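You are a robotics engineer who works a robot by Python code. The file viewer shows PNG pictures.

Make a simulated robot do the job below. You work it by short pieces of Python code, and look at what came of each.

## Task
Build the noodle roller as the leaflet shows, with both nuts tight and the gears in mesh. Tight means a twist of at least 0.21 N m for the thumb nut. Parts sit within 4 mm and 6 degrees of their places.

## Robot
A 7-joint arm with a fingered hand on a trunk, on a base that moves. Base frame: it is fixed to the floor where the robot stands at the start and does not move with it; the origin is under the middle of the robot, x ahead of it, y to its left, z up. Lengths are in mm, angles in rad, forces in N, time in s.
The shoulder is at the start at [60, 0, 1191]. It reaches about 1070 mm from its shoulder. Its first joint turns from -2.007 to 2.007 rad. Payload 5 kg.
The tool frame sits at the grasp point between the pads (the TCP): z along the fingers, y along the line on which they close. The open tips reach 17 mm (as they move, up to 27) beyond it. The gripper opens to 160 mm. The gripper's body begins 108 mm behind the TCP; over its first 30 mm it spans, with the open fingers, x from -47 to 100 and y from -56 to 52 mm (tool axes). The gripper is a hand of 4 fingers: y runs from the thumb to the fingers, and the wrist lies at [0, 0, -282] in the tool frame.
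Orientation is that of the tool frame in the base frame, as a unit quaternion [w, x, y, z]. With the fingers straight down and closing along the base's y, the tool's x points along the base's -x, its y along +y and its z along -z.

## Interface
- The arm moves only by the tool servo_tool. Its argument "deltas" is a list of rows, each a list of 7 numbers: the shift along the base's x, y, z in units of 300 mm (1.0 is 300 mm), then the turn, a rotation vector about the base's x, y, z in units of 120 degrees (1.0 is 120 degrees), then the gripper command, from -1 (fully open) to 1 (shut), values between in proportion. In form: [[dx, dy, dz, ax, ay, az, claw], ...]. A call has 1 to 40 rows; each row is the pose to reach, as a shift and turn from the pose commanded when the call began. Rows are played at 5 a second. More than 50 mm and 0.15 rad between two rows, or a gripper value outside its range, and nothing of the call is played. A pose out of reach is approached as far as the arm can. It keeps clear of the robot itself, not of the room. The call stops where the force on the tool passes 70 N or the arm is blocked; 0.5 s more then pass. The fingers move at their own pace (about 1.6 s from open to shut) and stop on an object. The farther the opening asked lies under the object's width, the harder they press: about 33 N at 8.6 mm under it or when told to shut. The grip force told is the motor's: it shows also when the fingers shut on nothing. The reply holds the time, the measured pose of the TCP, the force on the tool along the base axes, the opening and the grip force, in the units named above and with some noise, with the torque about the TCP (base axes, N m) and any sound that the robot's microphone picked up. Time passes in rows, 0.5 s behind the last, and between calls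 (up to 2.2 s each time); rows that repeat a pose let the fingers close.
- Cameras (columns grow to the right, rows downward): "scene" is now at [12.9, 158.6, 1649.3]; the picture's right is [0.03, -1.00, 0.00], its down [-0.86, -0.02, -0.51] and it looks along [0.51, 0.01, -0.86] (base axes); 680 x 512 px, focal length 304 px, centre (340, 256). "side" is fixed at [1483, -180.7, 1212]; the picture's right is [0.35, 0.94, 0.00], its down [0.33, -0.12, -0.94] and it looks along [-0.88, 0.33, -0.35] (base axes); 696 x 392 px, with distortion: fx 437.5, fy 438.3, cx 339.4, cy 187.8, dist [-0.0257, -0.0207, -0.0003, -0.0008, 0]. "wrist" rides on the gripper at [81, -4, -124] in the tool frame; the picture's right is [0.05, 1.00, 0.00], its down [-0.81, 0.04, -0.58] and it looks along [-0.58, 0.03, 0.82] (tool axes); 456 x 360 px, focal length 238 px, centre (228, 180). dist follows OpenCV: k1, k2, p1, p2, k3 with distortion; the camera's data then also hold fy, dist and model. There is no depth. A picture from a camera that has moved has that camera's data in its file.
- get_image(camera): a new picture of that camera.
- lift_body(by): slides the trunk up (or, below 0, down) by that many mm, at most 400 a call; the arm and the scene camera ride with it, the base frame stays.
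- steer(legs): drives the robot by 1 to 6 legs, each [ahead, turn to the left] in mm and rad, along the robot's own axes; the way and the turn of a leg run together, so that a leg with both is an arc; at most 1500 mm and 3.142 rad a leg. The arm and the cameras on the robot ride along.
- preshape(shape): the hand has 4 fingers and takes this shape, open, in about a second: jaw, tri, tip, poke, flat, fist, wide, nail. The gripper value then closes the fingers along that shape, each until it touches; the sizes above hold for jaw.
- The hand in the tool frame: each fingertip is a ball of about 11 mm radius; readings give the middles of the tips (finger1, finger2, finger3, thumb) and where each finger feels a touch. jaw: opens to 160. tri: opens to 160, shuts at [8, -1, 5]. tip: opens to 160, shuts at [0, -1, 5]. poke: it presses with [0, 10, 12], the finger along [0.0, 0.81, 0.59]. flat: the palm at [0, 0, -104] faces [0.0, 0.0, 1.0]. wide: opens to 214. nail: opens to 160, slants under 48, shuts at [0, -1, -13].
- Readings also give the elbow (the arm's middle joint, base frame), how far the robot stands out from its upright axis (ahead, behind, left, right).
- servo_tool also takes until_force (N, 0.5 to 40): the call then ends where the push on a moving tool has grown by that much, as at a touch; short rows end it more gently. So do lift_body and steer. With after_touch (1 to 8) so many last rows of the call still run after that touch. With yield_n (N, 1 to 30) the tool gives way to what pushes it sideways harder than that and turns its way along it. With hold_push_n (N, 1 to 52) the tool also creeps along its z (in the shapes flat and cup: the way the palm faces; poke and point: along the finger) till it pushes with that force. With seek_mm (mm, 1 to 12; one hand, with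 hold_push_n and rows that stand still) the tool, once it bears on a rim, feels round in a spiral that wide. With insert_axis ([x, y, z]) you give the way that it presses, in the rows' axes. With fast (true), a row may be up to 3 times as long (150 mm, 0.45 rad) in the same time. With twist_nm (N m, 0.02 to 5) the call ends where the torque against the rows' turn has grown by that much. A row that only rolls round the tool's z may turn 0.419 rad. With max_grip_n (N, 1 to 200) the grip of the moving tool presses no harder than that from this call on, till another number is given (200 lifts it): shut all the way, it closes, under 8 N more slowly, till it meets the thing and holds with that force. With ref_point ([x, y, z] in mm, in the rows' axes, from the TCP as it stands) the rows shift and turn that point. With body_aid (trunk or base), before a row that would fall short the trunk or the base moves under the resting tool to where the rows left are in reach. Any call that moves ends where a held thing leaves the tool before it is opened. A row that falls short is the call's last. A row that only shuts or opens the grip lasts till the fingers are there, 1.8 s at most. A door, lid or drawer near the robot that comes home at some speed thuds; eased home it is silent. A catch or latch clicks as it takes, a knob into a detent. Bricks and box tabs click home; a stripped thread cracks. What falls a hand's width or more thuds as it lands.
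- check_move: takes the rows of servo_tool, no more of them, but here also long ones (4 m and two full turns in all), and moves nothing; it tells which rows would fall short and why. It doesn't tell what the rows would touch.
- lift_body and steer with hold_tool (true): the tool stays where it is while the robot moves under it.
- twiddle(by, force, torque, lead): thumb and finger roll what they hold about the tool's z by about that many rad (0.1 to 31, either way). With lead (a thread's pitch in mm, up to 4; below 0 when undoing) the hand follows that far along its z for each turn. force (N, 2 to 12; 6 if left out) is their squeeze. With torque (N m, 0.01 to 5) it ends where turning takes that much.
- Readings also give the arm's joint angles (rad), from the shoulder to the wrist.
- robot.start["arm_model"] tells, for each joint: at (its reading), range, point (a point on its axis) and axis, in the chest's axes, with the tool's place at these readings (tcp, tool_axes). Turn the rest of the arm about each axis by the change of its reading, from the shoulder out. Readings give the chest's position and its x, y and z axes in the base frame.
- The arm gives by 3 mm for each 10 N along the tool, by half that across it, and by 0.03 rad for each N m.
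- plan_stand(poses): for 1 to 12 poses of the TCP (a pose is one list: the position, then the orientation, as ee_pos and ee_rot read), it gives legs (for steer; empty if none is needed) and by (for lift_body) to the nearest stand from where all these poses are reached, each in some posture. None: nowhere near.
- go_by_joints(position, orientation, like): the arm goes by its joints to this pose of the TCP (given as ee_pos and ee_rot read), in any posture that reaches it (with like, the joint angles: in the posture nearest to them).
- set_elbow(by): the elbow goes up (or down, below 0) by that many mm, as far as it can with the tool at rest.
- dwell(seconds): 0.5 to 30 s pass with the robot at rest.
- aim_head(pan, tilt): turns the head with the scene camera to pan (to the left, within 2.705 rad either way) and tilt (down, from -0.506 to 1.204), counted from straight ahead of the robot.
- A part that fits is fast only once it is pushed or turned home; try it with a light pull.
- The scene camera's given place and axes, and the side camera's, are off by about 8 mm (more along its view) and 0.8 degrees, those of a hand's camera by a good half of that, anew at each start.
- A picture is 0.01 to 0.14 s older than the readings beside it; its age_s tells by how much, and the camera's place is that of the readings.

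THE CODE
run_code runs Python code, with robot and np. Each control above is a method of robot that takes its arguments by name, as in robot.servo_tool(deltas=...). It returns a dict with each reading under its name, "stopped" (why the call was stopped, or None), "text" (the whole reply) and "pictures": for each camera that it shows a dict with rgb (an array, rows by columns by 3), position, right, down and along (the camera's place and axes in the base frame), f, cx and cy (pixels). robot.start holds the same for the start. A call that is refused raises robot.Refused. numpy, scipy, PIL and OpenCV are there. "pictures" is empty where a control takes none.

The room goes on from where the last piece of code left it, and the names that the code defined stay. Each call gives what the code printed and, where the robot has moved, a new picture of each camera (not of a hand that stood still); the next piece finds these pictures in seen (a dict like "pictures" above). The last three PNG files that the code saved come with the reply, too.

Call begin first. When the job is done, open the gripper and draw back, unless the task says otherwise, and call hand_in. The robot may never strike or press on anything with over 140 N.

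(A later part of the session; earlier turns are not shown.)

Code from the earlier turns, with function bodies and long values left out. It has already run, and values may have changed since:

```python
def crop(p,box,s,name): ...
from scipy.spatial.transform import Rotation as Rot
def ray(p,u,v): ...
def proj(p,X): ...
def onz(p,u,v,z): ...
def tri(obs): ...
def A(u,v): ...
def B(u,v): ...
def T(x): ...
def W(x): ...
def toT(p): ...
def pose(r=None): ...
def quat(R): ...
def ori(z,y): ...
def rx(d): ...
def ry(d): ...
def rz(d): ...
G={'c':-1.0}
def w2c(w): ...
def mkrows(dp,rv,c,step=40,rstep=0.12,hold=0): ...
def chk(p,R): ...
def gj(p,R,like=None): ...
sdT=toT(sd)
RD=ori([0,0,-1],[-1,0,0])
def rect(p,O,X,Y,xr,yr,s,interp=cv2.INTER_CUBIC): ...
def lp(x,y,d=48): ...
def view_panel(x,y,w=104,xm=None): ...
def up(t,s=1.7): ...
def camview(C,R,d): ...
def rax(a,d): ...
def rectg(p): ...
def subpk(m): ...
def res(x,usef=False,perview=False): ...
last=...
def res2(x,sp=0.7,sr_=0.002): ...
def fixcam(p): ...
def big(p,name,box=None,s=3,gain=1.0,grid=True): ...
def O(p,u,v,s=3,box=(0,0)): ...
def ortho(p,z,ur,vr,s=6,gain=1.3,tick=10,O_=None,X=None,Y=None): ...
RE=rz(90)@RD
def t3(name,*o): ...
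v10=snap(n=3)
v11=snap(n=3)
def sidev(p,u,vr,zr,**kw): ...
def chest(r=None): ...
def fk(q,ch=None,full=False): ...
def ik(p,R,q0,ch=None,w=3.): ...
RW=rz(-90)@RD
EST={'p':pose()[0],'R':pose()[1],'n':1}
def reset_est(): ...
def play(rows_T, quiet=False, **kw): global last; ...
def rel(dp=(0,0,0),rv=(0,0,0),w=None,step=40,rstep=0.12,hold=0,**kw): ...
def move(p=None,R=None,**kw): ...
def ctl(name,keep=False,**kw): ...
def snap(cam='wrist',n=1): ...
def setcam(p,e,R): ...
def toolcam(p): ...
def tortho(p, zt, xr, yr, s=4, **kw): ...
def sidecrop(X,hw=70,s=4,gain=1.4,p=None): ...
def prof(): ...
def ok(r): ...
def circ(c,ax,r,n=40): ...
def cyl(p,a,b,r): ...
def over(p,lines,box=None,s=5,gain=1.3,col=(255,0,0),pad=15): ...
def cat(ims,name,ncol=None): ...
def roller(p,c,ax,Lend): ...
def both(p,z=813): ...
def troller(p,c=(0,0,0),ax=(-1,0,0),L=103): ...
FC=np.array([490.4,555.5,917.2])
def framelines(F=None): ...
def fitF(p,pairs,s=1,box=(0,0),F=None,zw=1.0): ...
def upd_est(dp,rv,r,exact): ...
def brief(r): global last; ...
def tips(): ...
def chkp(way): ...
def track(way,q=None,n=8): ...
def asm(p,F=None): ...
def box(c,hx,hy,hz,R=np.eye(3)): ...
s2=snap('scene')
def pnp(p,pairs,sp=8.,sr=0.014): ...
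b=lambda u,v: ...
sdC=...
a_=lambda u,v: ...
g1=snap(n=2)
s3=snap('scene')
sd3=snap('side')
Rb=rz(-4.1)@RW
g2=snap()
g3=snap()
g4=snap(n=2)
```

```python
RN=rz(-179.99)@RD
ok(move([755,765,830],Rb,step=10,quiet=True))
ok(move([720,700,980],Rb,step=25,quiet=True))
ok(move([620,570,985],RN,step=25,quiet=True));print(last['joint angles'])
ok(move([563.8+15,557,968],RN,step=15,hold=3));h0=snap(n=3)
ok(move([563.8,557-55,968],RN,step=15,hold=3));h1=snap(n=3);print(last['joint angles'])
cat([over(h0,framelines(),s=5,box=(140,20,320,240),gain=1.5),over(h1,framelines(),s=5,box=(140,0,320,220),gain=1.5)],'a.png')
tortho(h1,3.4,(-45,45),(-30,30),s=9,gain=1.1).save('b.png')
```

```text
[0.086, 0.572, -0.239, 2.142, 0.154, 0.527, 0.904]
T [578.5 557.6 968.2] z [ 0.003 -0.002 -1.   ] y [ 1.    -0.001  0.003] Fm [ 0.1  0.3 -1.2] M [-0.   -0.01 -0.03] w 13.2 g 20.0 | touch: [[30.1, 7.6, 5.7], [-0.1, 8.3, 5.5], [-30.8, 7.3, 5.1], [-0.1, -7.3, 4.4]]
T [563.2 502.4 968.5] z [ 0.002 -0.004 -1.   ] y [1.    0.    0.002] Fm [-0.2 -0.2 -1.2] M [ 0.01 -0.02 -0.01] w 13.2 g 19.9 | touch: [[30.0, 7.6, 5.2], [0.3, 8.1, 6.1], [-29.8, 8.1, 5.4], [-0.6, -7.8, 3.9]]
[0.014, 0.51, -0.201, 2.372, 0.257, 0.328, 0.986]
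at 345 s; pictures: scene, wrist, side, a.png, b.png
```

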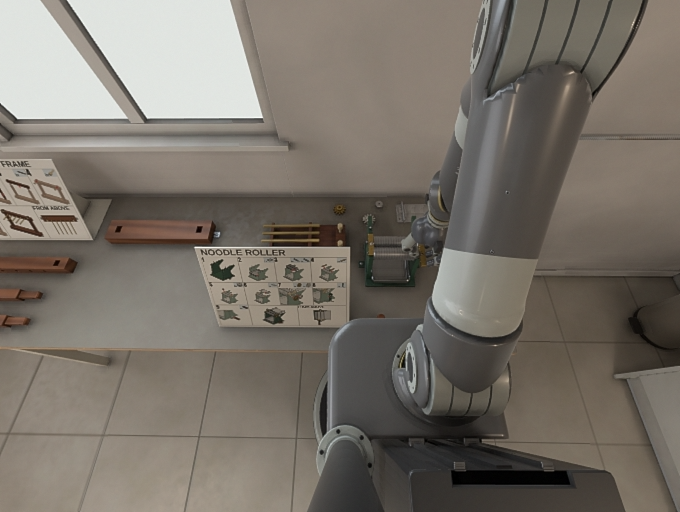

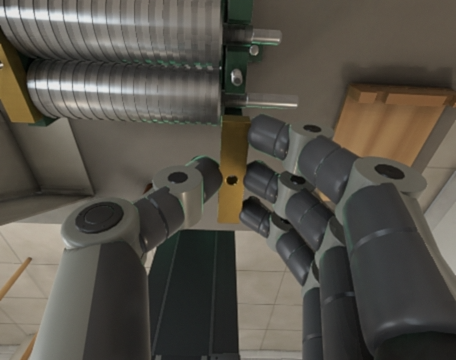

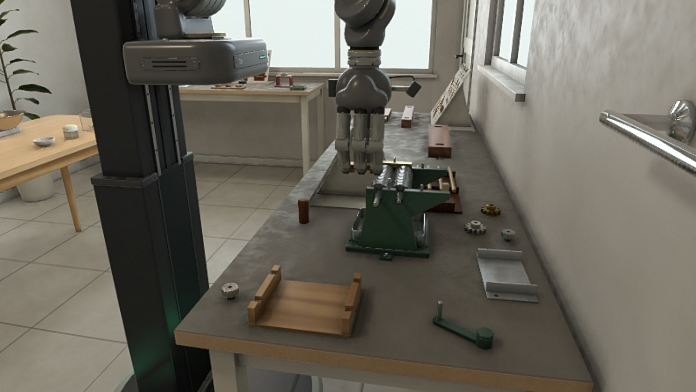

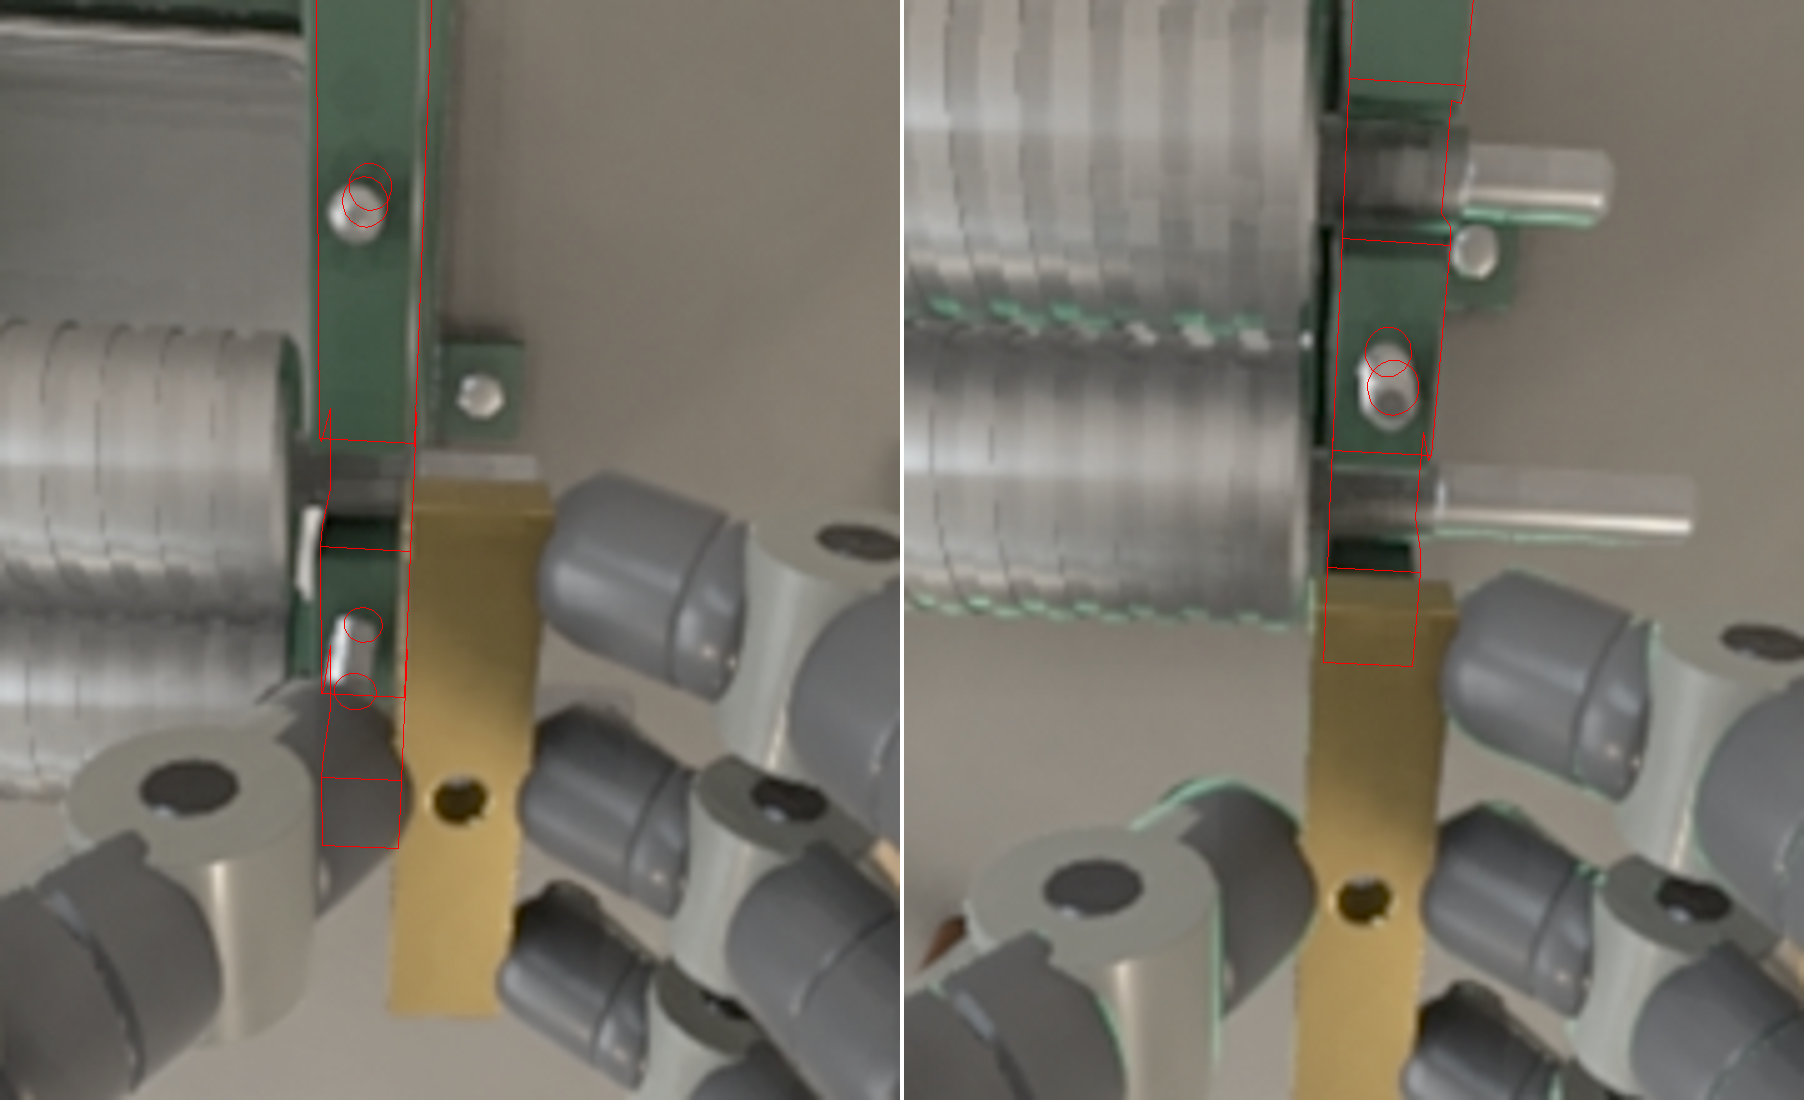

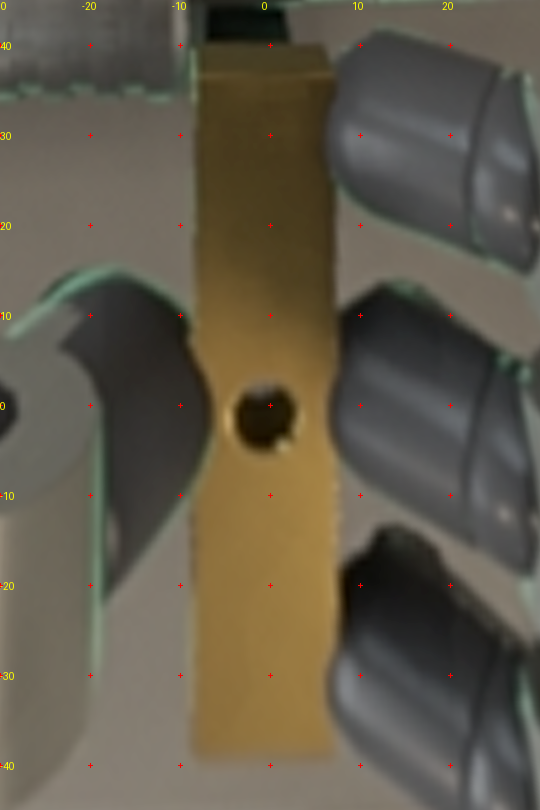

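```python
ok(move([563.3,555.2,962],RN,step=15,hold=2))
r=rel([0,0,-28],step=1,until_force=3);tips();h2=snap(n=2)
cat([over(h2,framelines(),s=5,box=(140,60,320,240),gain=1.5),big(h2,None,(140,60,320,240),5,1.5)],'a.png')
```

```text
T [562.6 555.4 962.5] z [ 0.002  0.003 -1.   ] y [ 1.    -0.001  0.002] Fm [ 0.3  0.6 -1.4] M [-0.03 -0.01 -0.02] w 13.2 g 19.8 | touch: [[30.2, 7.5, 5.7], [0.3, 7.6, 5.9], [-30.3, 8.1, 5.3], [0.5, -8.1, 3.9]]
T [563.1 554.2 939.7] z [ 0.002  0.003 -1.   ] y [ 1.    -0.001  0.002] F [ 0.2 -0.7  0.1] M [ 0.02  0.05 -0.02] w 13.2 g 19.8 | touch: [[29.7, 7.5, 4.6], [-0.1, 8.9, 5.8], [-30.0, 8.7, 5.0], [1.4, -9.5, 5.2]] / stopped in row 26: force
tips [[29.9, 16.6, 6.8], [-0.1, 15.8, 5.5], [-29.8, 15.9, 6.2], [0.0, -17.4, 5.3]]
at 352 s; pictures: scene, wrist, side, a.png
```

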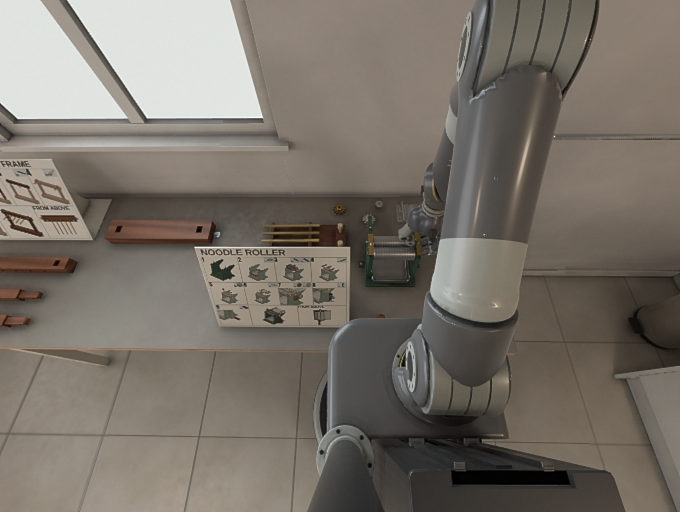

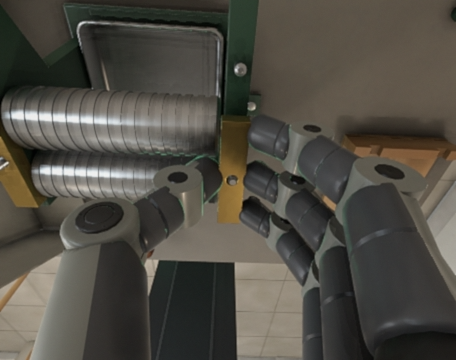

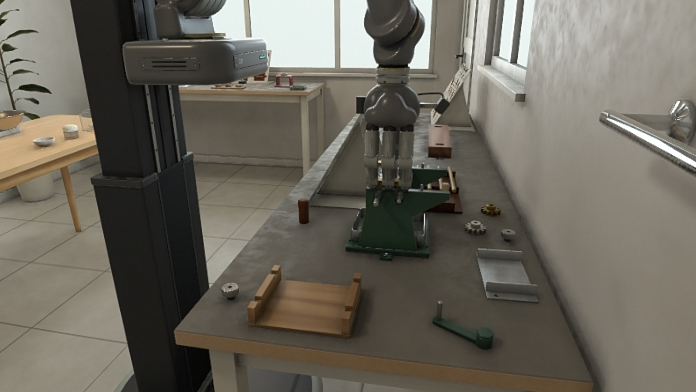

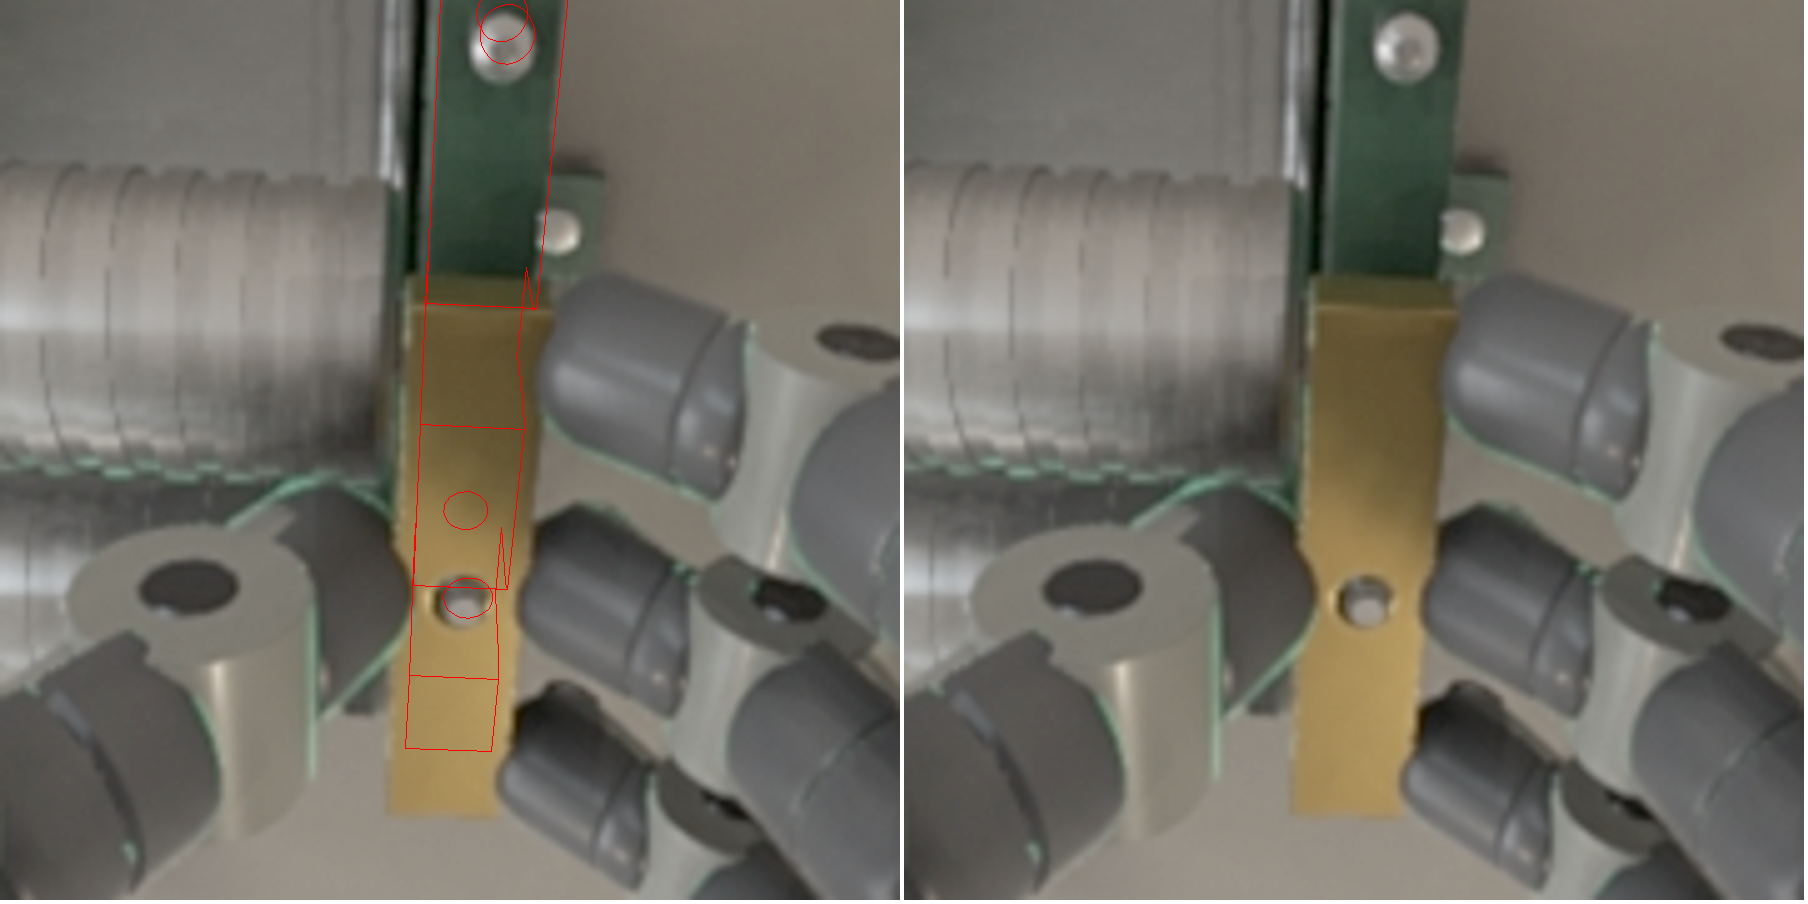

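```python
rel([0,0,0.6],quiet=True)
r=rel(w=28,hold=4)
ok(rel([0,0,35],step=6,hold=2));h4=snap(n=2)
sidecrop(np.array([560,555,920]),hw=35,s=12).save('c.png')
capR=box(FC+[72.5,-1.2,5],8,38,5)
im1=over(h4,capR,s=5,box=(160,40,310,240),gain=1.5)
ok(move([500,690,1000],RD,w=100,quiet=True));print(last['joint angles'])
ok(move([466,770,900],RD,w=100,hold=3,step=20));k0=snap(n=2)
cat([im1,big(k0,None,(130,20,430,220),4,1.3)],'a.png')
```

```text
T [562.3 555.9 939.9] z [ 0.002  0.003 -1.   ] y [ 1.    -0.001  0.002] Fm [ 0.1 -0.1 -0.1] M [ 0.    0.   -0.02] w 27.6 g 0.0 | 
T [562.5 555.7 973.4] z [ 0.002  0.003 -1.   ] y [ 1.    -0.001  0.002] Fm [ 0.2 -0.1  0.3] M [ 0.01 -0.03 -0.02] w 27.6 g 0.1 | 
[-0.871, 1.859, -1.759, 1.812, 0.981, 2.285, 3.002]
T [499.2 691.7 995.7] z [ 0.002 -0.001 -1.   ] y [-1.     0.001 -0.002] F [-0.6 -0.1 -0.3] M [ 0.03 -0.04 -0.01] w 97.2 g 0.1 | out of reach, approached as far as the arm can: row 1 (row 1: the arm would meet the robot's body; short by 14.0 mm and 0.0 rad)
scaled by 0.9703779366700714
at 363 s; pictures: scene, wrist, side, c.png, a.png
```

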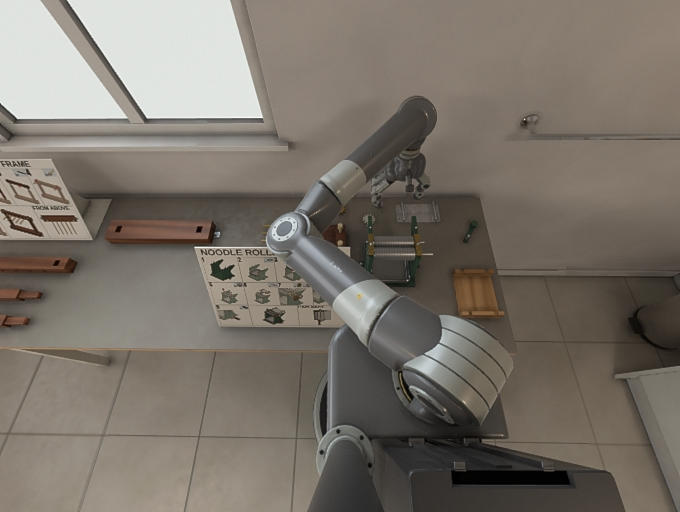

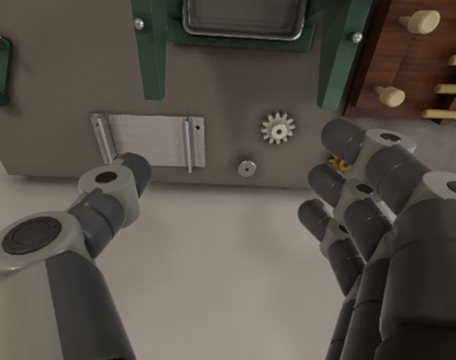

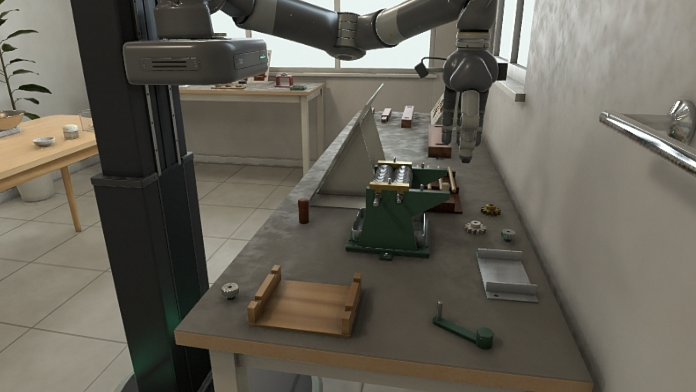

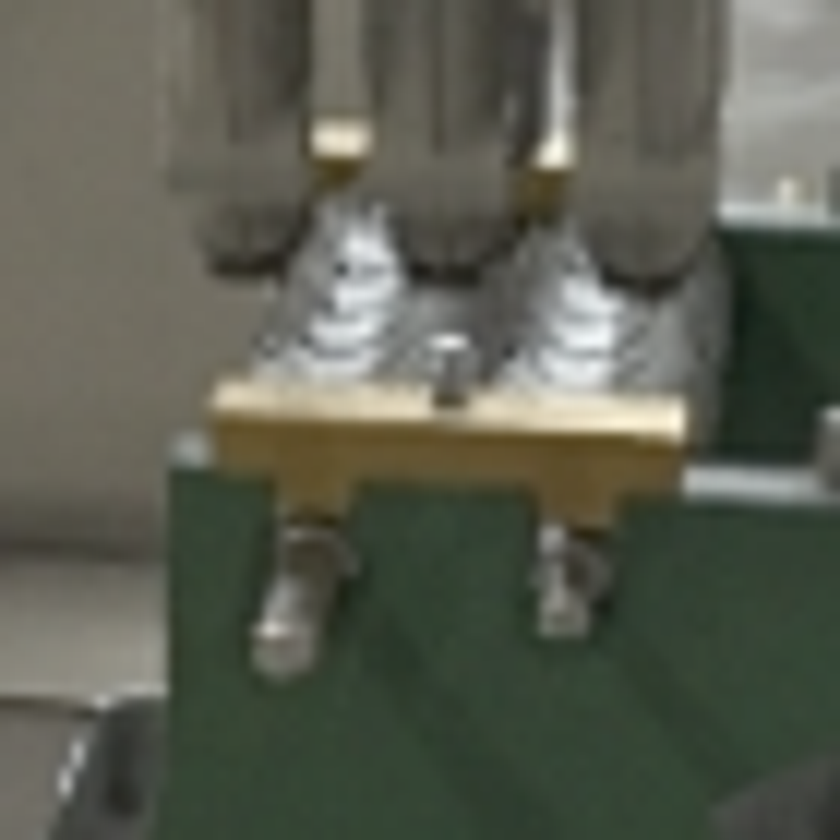

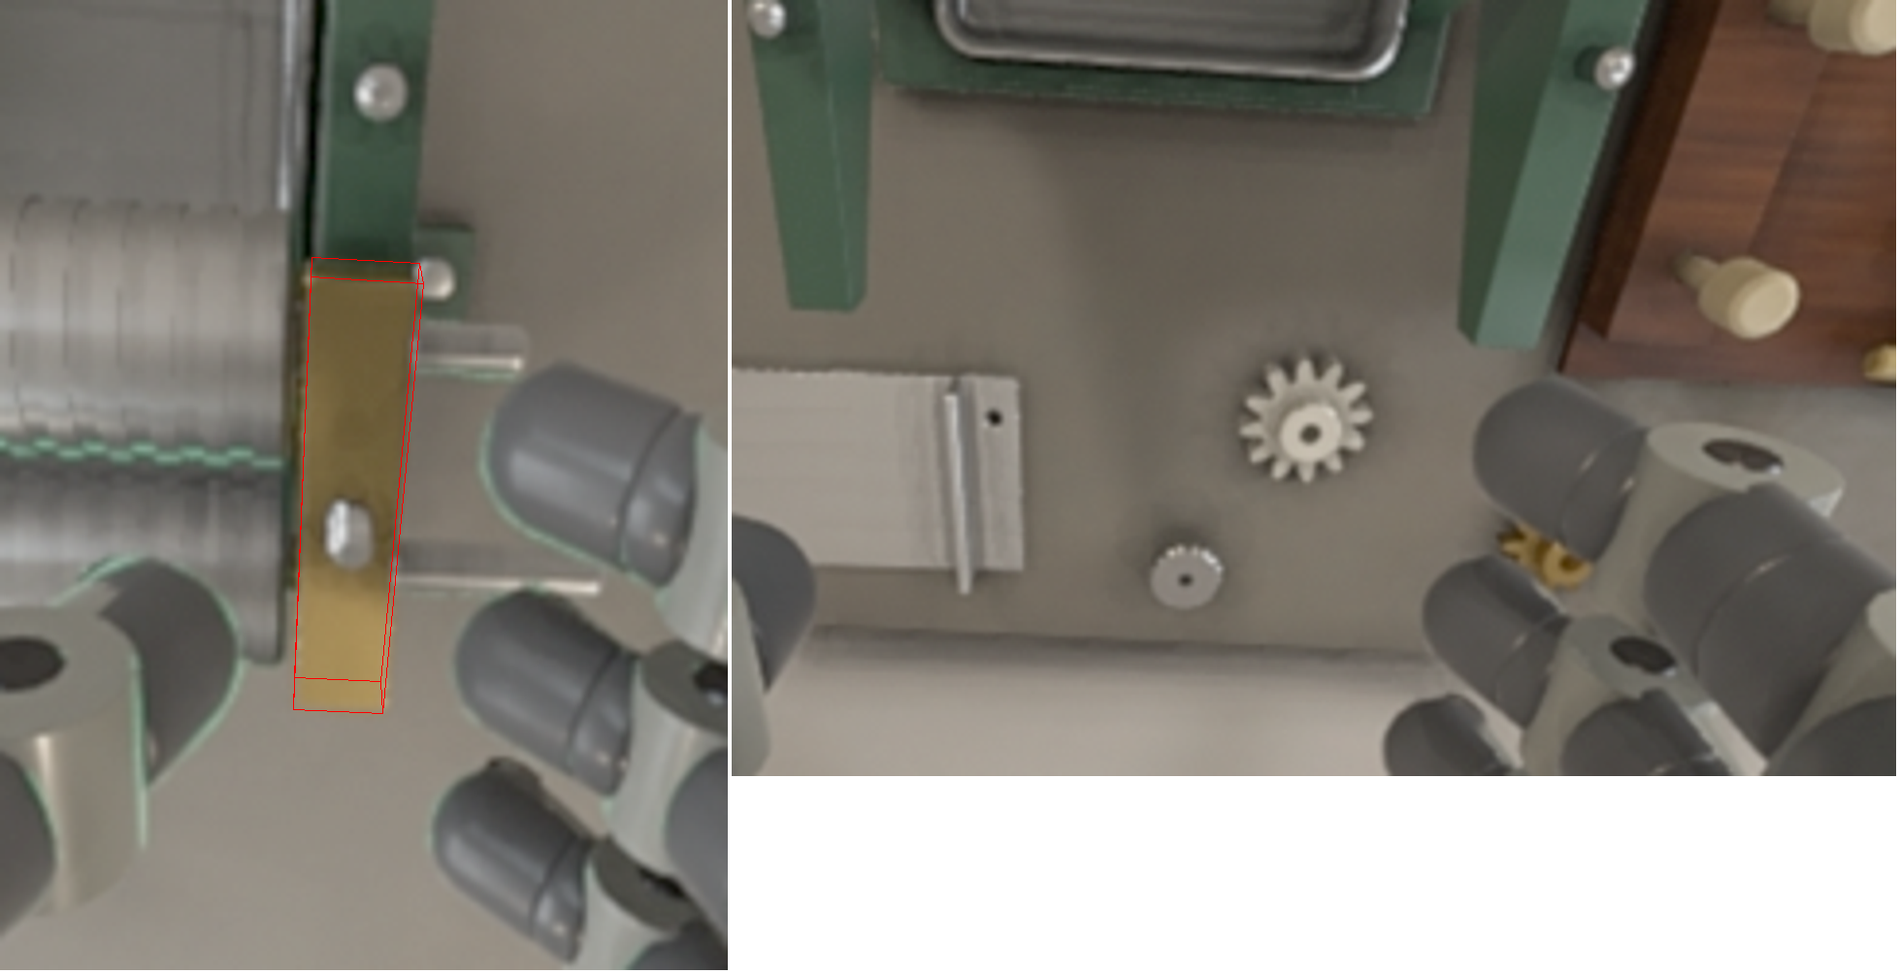

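```python
print(T(last['elbow']))
def move(p=None,R=None,**kw):
    p0,R0=EST['p'],EST['R']
    dp=np.zeros(3) if p is None else np.array(p,float)-p0
    rv=np.zeros(3) if R is None else Rot.from_matrix(R@R0.T).as_rotvec()
    assert np.linalg.norm(rv)<2.7,'ambiguous turn'
    return rel(dp,rv,**kw)
def ok(r):
    assert not r['stopped'],r['stopped']
    assert 'out of reach' not in r['text'],'short'
    return r
def J(): print('J',last['joint angles'],'elbow',T(last['elbow']).round(),'chest',T(last['chest position']).round())
r=move([510,680,1020],RE);J()
r=ctl('set_elbow',by=200);J()
r=move([520,660,1020],RN);J()
```

```text
[ 231.878  413.624 1191.7  ]
T [ 509.5  679.6 1020.1] z [-0.005 -0.004 -1.   ] y [ 0.004 -1.     0.004] F [ 0.2 -0.3 -0.7] M [ 0.01 -0.01  0.  ] w 97.2 g 0.1 | 
J [-0.887, 1.55, -1.567, 1.845, 0.942, 1.904, 1.578] elbow [ 217.  419. 1303.] chest [ 494.   86. 1297.]
T [ 508.2  680.3 1020.2] z [ 0.001 -0.002 -1.   ] y [ 0.002 -1.     0.002] F [ 0.   0.7 -0.8] M [ 0.01 -0.01 -0.01] w 97.2 g 0.0 | 
J [-0.721, 0.962, -1.04, 1.845, 0.7, 1.155, 2.056] elbow [ 299.  413. 1504.] chest [ 495.   87. 1298.]
T [ 521.7  660.4 1019.7] z [-0.001 -0.002 -1.   ] y [ 1.     0.003 -0.001] F [0.  0.1 1. ] M [ 0.06 -0.02 -0.03] w 97.2 g 0.1 | 
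J [-0.464, 0.714, -0.663, 1.911, 0.415, 0.862, 0.78] elbow [ 388.  403. 1570.] chest [ 496.   87. 1298.]
at 371 s; pictures: scene, wrist, side
```

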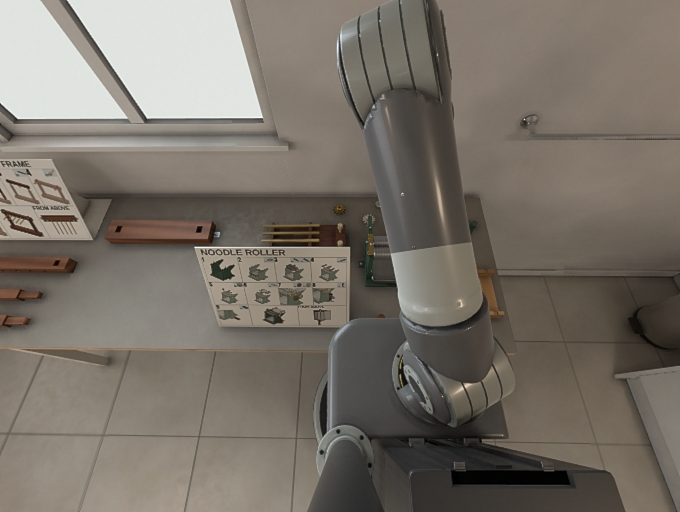

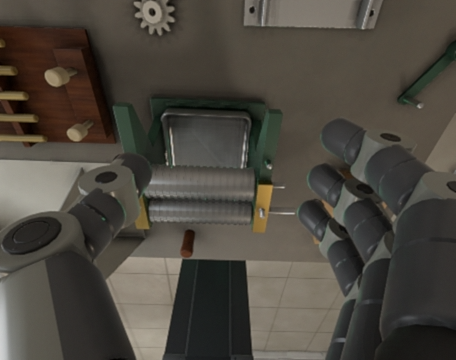

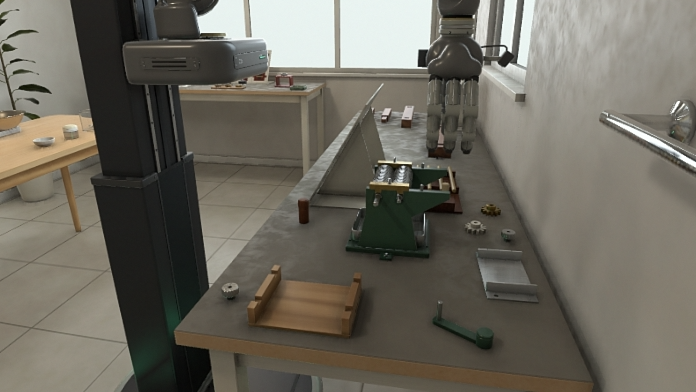

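```python
ok(move([540,660,1020],RW,quiet=True));ok(move([540,690,1020],RD,quiet=True));J()
ctl('preshape',keep=True,shape='tip');G['c']=-1
Rn=rx(13)@RD
ok(move([480,770,960],Rn,w=40,hold=4,quiet=True))
ok(move([470,790,870],Rn,step=15,hold=3));k0=snap(n=3);tips();J()
ok(move([466,810,835],Rn,step=8,hold=3));k1=snap(n=3)
cat([ortho(p,798,(400,500),(710,840),s=7) for p in(k0,k1)],'a.png')
sidecrop(np.array([466,814,880]),hw=80,s=6).save('b.png')
```

```text
J [0.195, 0.66, 0.124, 1.801, -0.33, 0.803, -1.772] elbow [ 539.  413. 1581.] chest [ 495.   86. 1298.]
T [ 540.9  690.  1019.8] z [ 0.001 -0.003 -1.   ] y [-1.     0.003 -0.001] F [-0.3 -0.2 -0.6] M [ 0.01 -0.03  0.01] w 159.3 g 0.2 | 
T [471.1 791.3 870.6] z [ 0.     0.226 -0.974] y [-1.     0.005  0.001] Fm [-0.1  0.2 -0.2] M [0.02 0.   0.  ] w 40.6 g 0.1 | 
tips [[29.0, 125.2, -15.4], [0.6, 29.5, 6.6], [-30.3, 124.2, -14.3], [-0.1, -33.1, 4.2]]
J [0.017, 1.025, 0.061, 1.599, -0.283, 0.342, -1.449] elbow [ 490.  498. 1467.] chest [ 495.   86. 1298.]
T [466.6 810.7 835.7] z [-0.     0.226 -0.974] y [-1.    -0.001  0.   ] Fm [0.  0.1 0.2] M [-0.03  0.04  0.02] w 40.6 g 0.1 |
at 385 s; pictures: scene, wrist, side, a.png, b.png
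```

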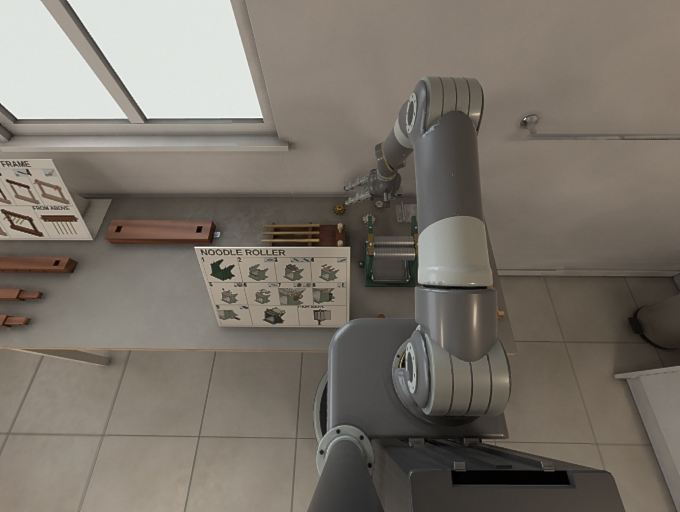

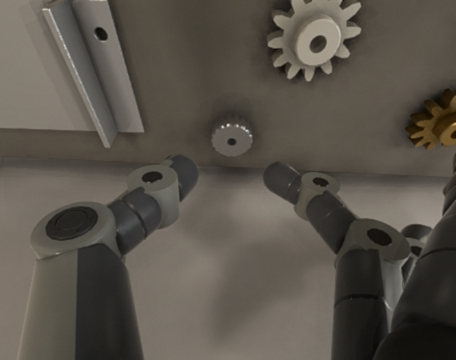

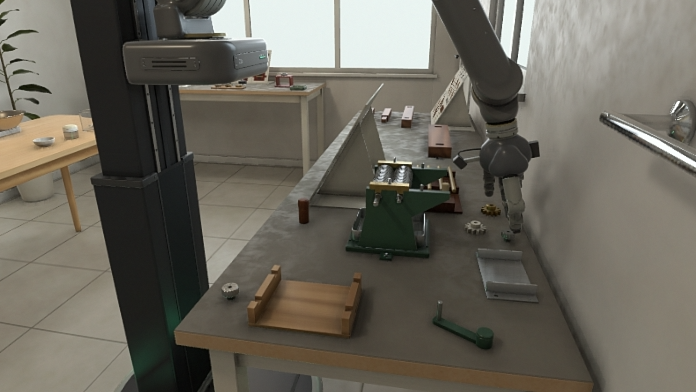

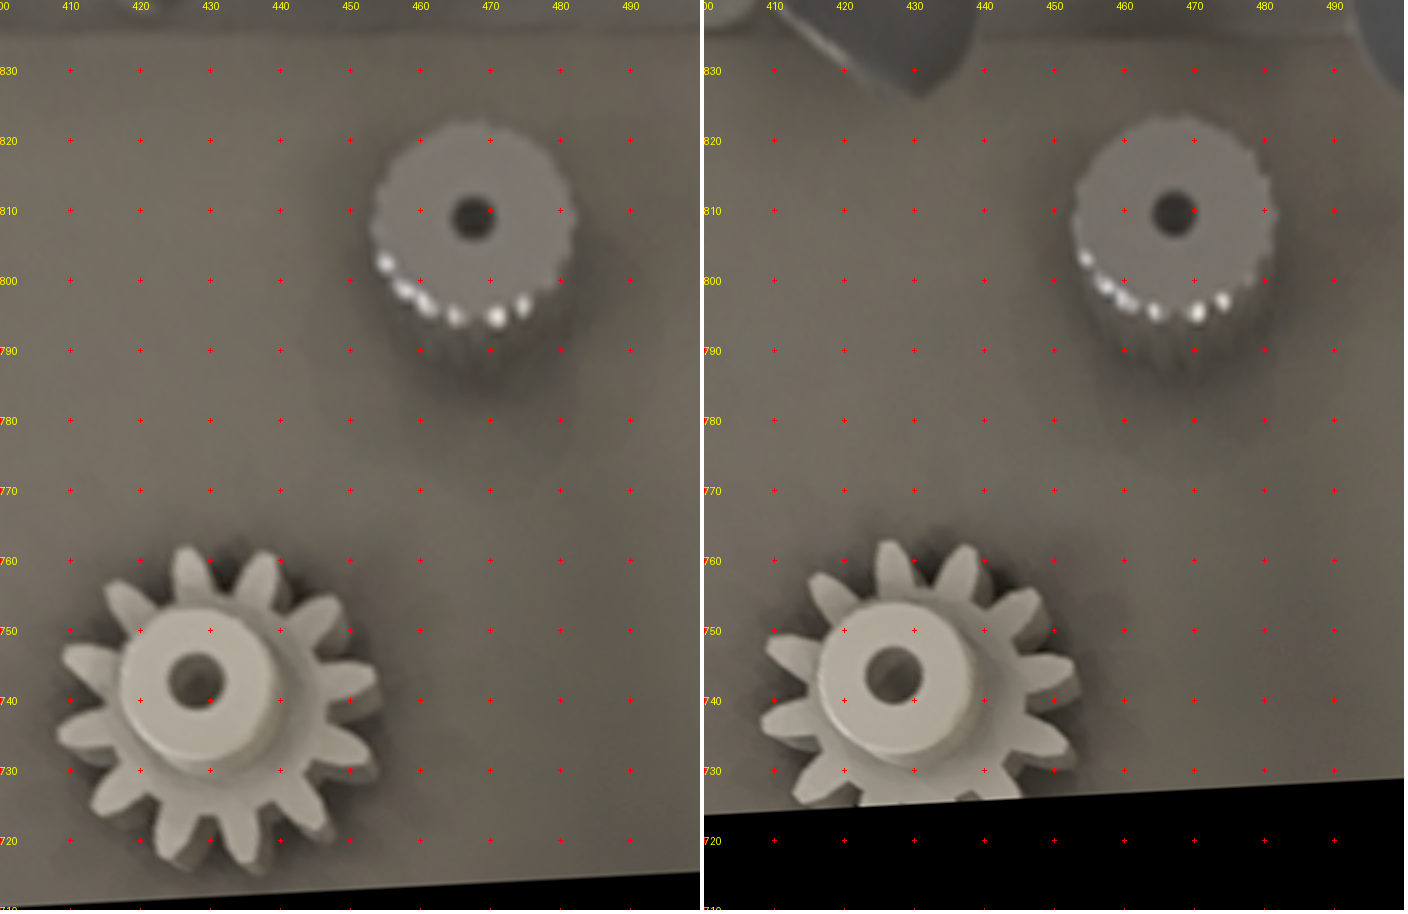

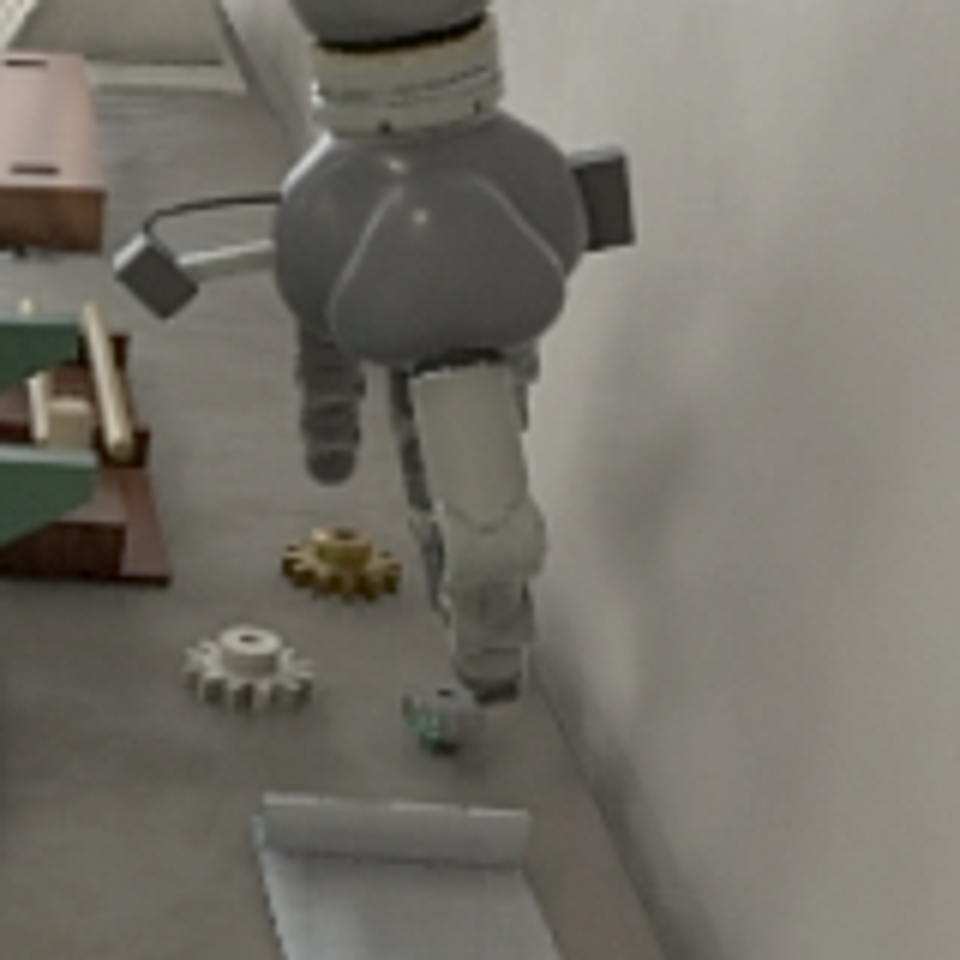

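```python
def Q(p,X): return (p,*proj(p,X)[0])
crop(sdC,(480,200,530,250),16,'b.png')
print(tri([Q(k0,[467.6,808.9,798]),Q(k1,[467.2,809.5,798]),(sdC,170+1014/3,120+333.5/3)]))
print(tri([Q(k0,[428,742.7,798]),Q(k1,[427.1,743.6,798]),(sdC,170+917/3,120+305/3)]))
print(tri([(v11,28.5,74),(sdC,170+180/3,120+501/3),Q(v10,[771.5,309.5,822])]))
```

```text
(array([467.585, 806.565, 801.055]), [0.2, 0.4, 0.4])
(array([428.413, 742.328, 800.726]), [0.7, 0.5, 0.2])
(array([773.667, 307.959, 801.583]), [0.9, 1.8, 0.9])
at 385 s; pictures: b.png
```

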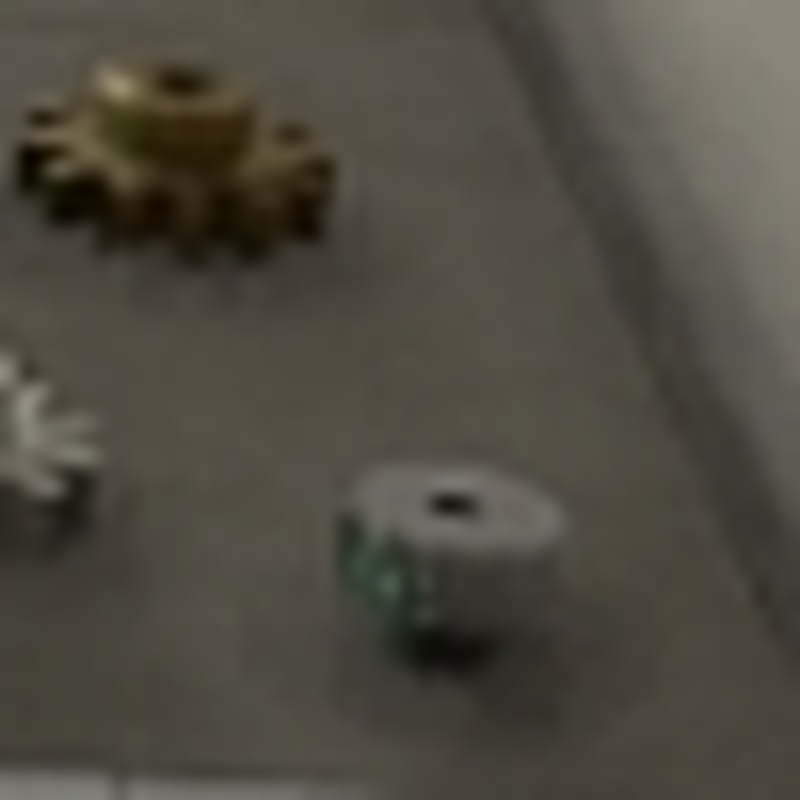

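```python
ok(move([466.2,805.5,820],Rn,w=38,step=6,hold=1,quiet=True))
r=move([466.2,805.5,800.8],Rn,step=2,until_force=2.5);k1=snap()
r=rel(w=0,hold=4,max_grip_n=8);tips();k2=snap()
r=rel([0,0,5],step=2,hold=2);k3=snap()
cat([big(p,None,(170,120,290,240),5,1.3) for p in(k1,k2,k3)],'a.png')
```

```text
T [466.6 804.5 800.4] z [-0.     0.226 -0.974] y [-1.    -0.001  0.   ] F [-0.7 -0.4  0.2] M [ 0.02 -0.02 -0.01] w 36.5 g 0.1 | 
T [466.6 804.5 800.2] z [-0.     0.226 -0.974] y [-1.    -0.001  0.   ] Fm [-0.  -0.2  0. ] M [-0.02  0.02 -0.02] w 23.4 g 8.0 | touch: [-, [1.4, 14.6, 5.2], -, [-2.0, -13.9, 5.2]]
tips [[29.7, 105.3, 0.3], [0.2, 21.3, 6.1], [-30.1, 106.4, -1.1], [0.0, -23.1, 3.1]]
T [467.  805.5 805.2] z [-0.     0.226 -0.974] y [-1.    -0.001  0.   ] Fm [ 0.3 -0.1 -0.4] M [-0.   -0.01 -0.03] w 23.4 g 7.8 | touch: [-, [1.4, 14.0, 6.1], -, [-2.2, -13.4, 5.2]]
at 391 s; pictures: scene, wrist, side, a.png
```

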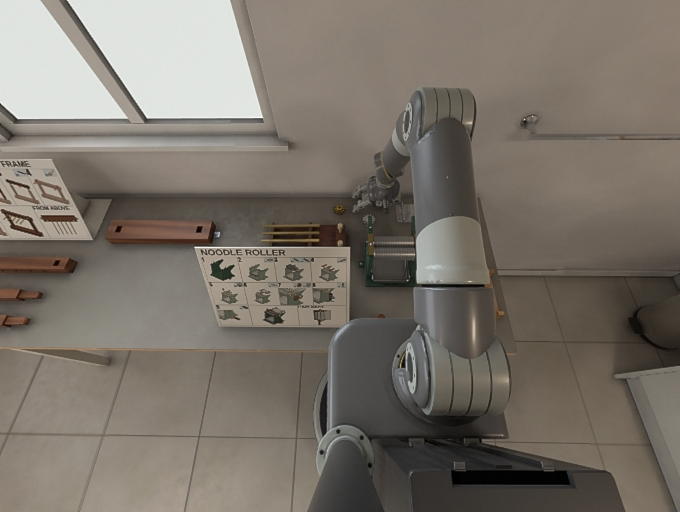

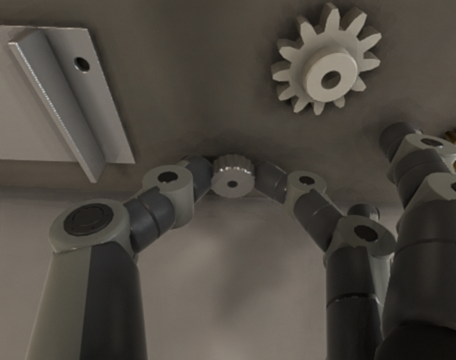

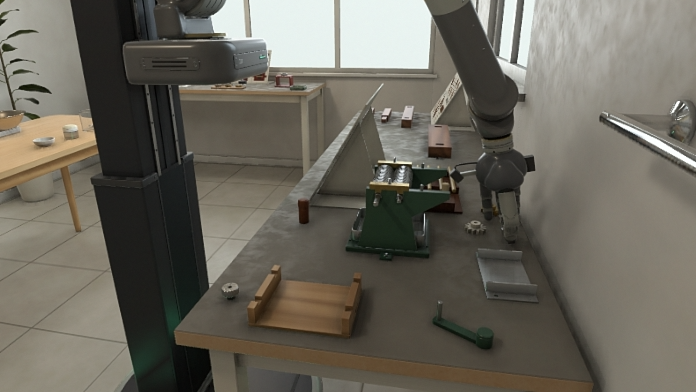

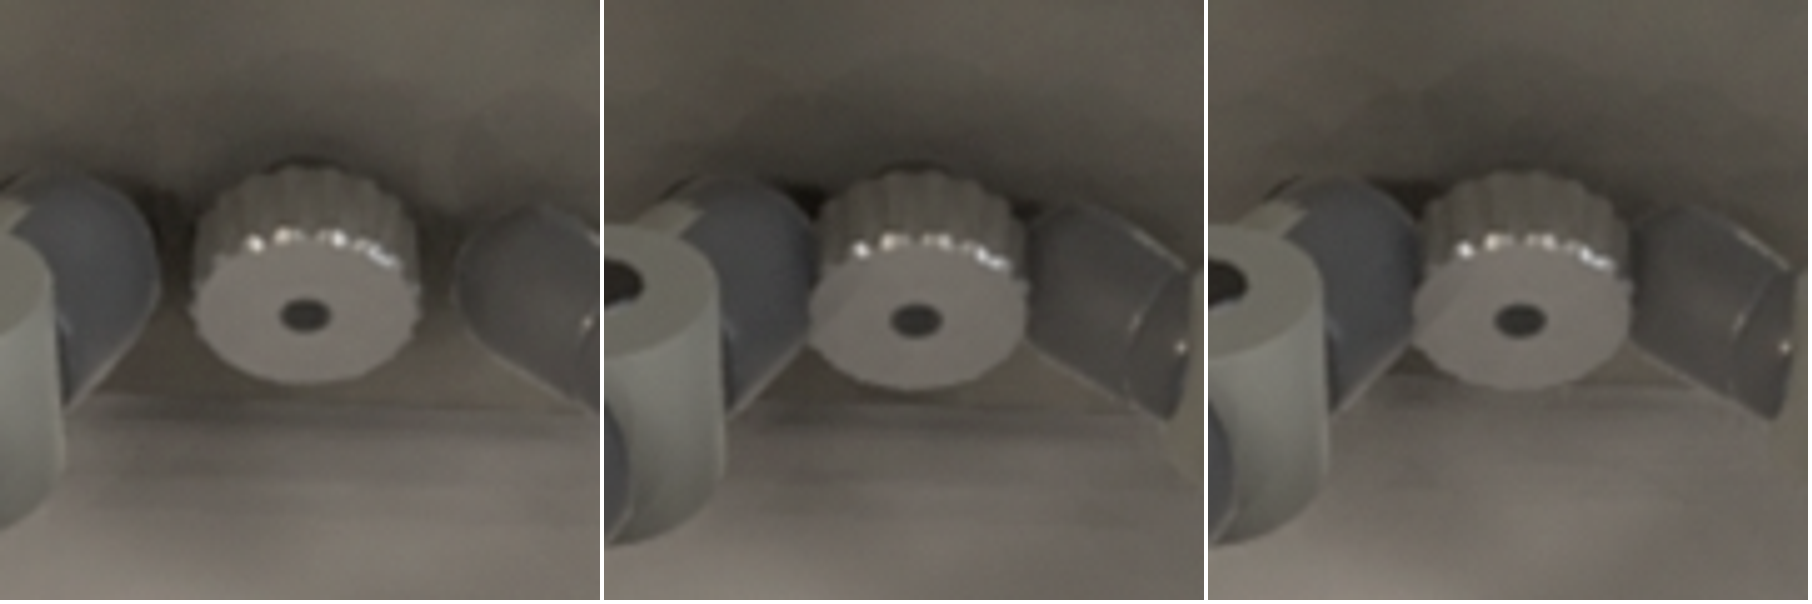

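```python
ok(rel([8,-30,0],step=5,until_force=3))
r=rel([0,0,-6.5],step=0.7,until_force=1.8)
rel(w=40,hold=4);tips()
ok(rel([0,0,25],step=6,quiet=True))
ok(move([474.2,776.6,830],RD,rstep=0.06,hold=3));k1=snap(n=3)
ok(move([474.2,776.6+15,830],RD,hold=3));k2=snap(n=3)
cat([ortho(p,801,(450,500),(750,800),s=14) for p in(k1,k2)],'a.png')
```

```text
T [475.  776.9 806.3] z [-0.     0.226 -0.974] y [-1.    -0.001  0.   ] F [ 0.2  0.3 -0.3] M [-0.02 -0.02  0.01] w 23.4 g 7.7 | touch: [-, [0.8, 14.2, 5.1], -, [-1.9, -12.9, 5.0]]
T [474.4 775.1 800.3] z [-0.004  0.224 -0.975] y [-1.    -0.001  0.004] F [-0.3  0.1  0.2] M [-0.06  0.06  0.03] w 23.4 g 8.0 | touch: [[31.7, 93.6, 14.1], [0.9, 13.9, 5.0], -, [-1.5, -12.9, 5.2]] / stopped in row 10: force
T [474.6 775.2 800.3] z [-0.002  0.227 -0.974] y [-1.    -0.004  0.001] Fm [-0.1  0.1  0.3] M [-0.02 -0.01 -0.04] w 40.3 g 0.1 | 
tips [[29.6, 123.8, -15.1], [-0.2, 29.8, 6.6], [-29.2, 125.0, -14.1], [-0.2, -33.5, 4.7]]
T [475.  776.8 830.6] z [ 0.003  0.001 -1.   ] y [-1.     0.001 -0.003] Fm [-0.3  0.   0.6] M [-0.01  0.01  0.02] w 39.6 g 0.0 | 
T [472.9 790.2 829.7] z [ 0.003  0.001 -1.   ] y [-1.     0.001 -0.003] Fm [0.  0.1 0.1] M [-0.06 -0.    0.  ] w 39.6 g 0.1 |
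at 402 s; pictures: scene, wrist, side, a.png
```

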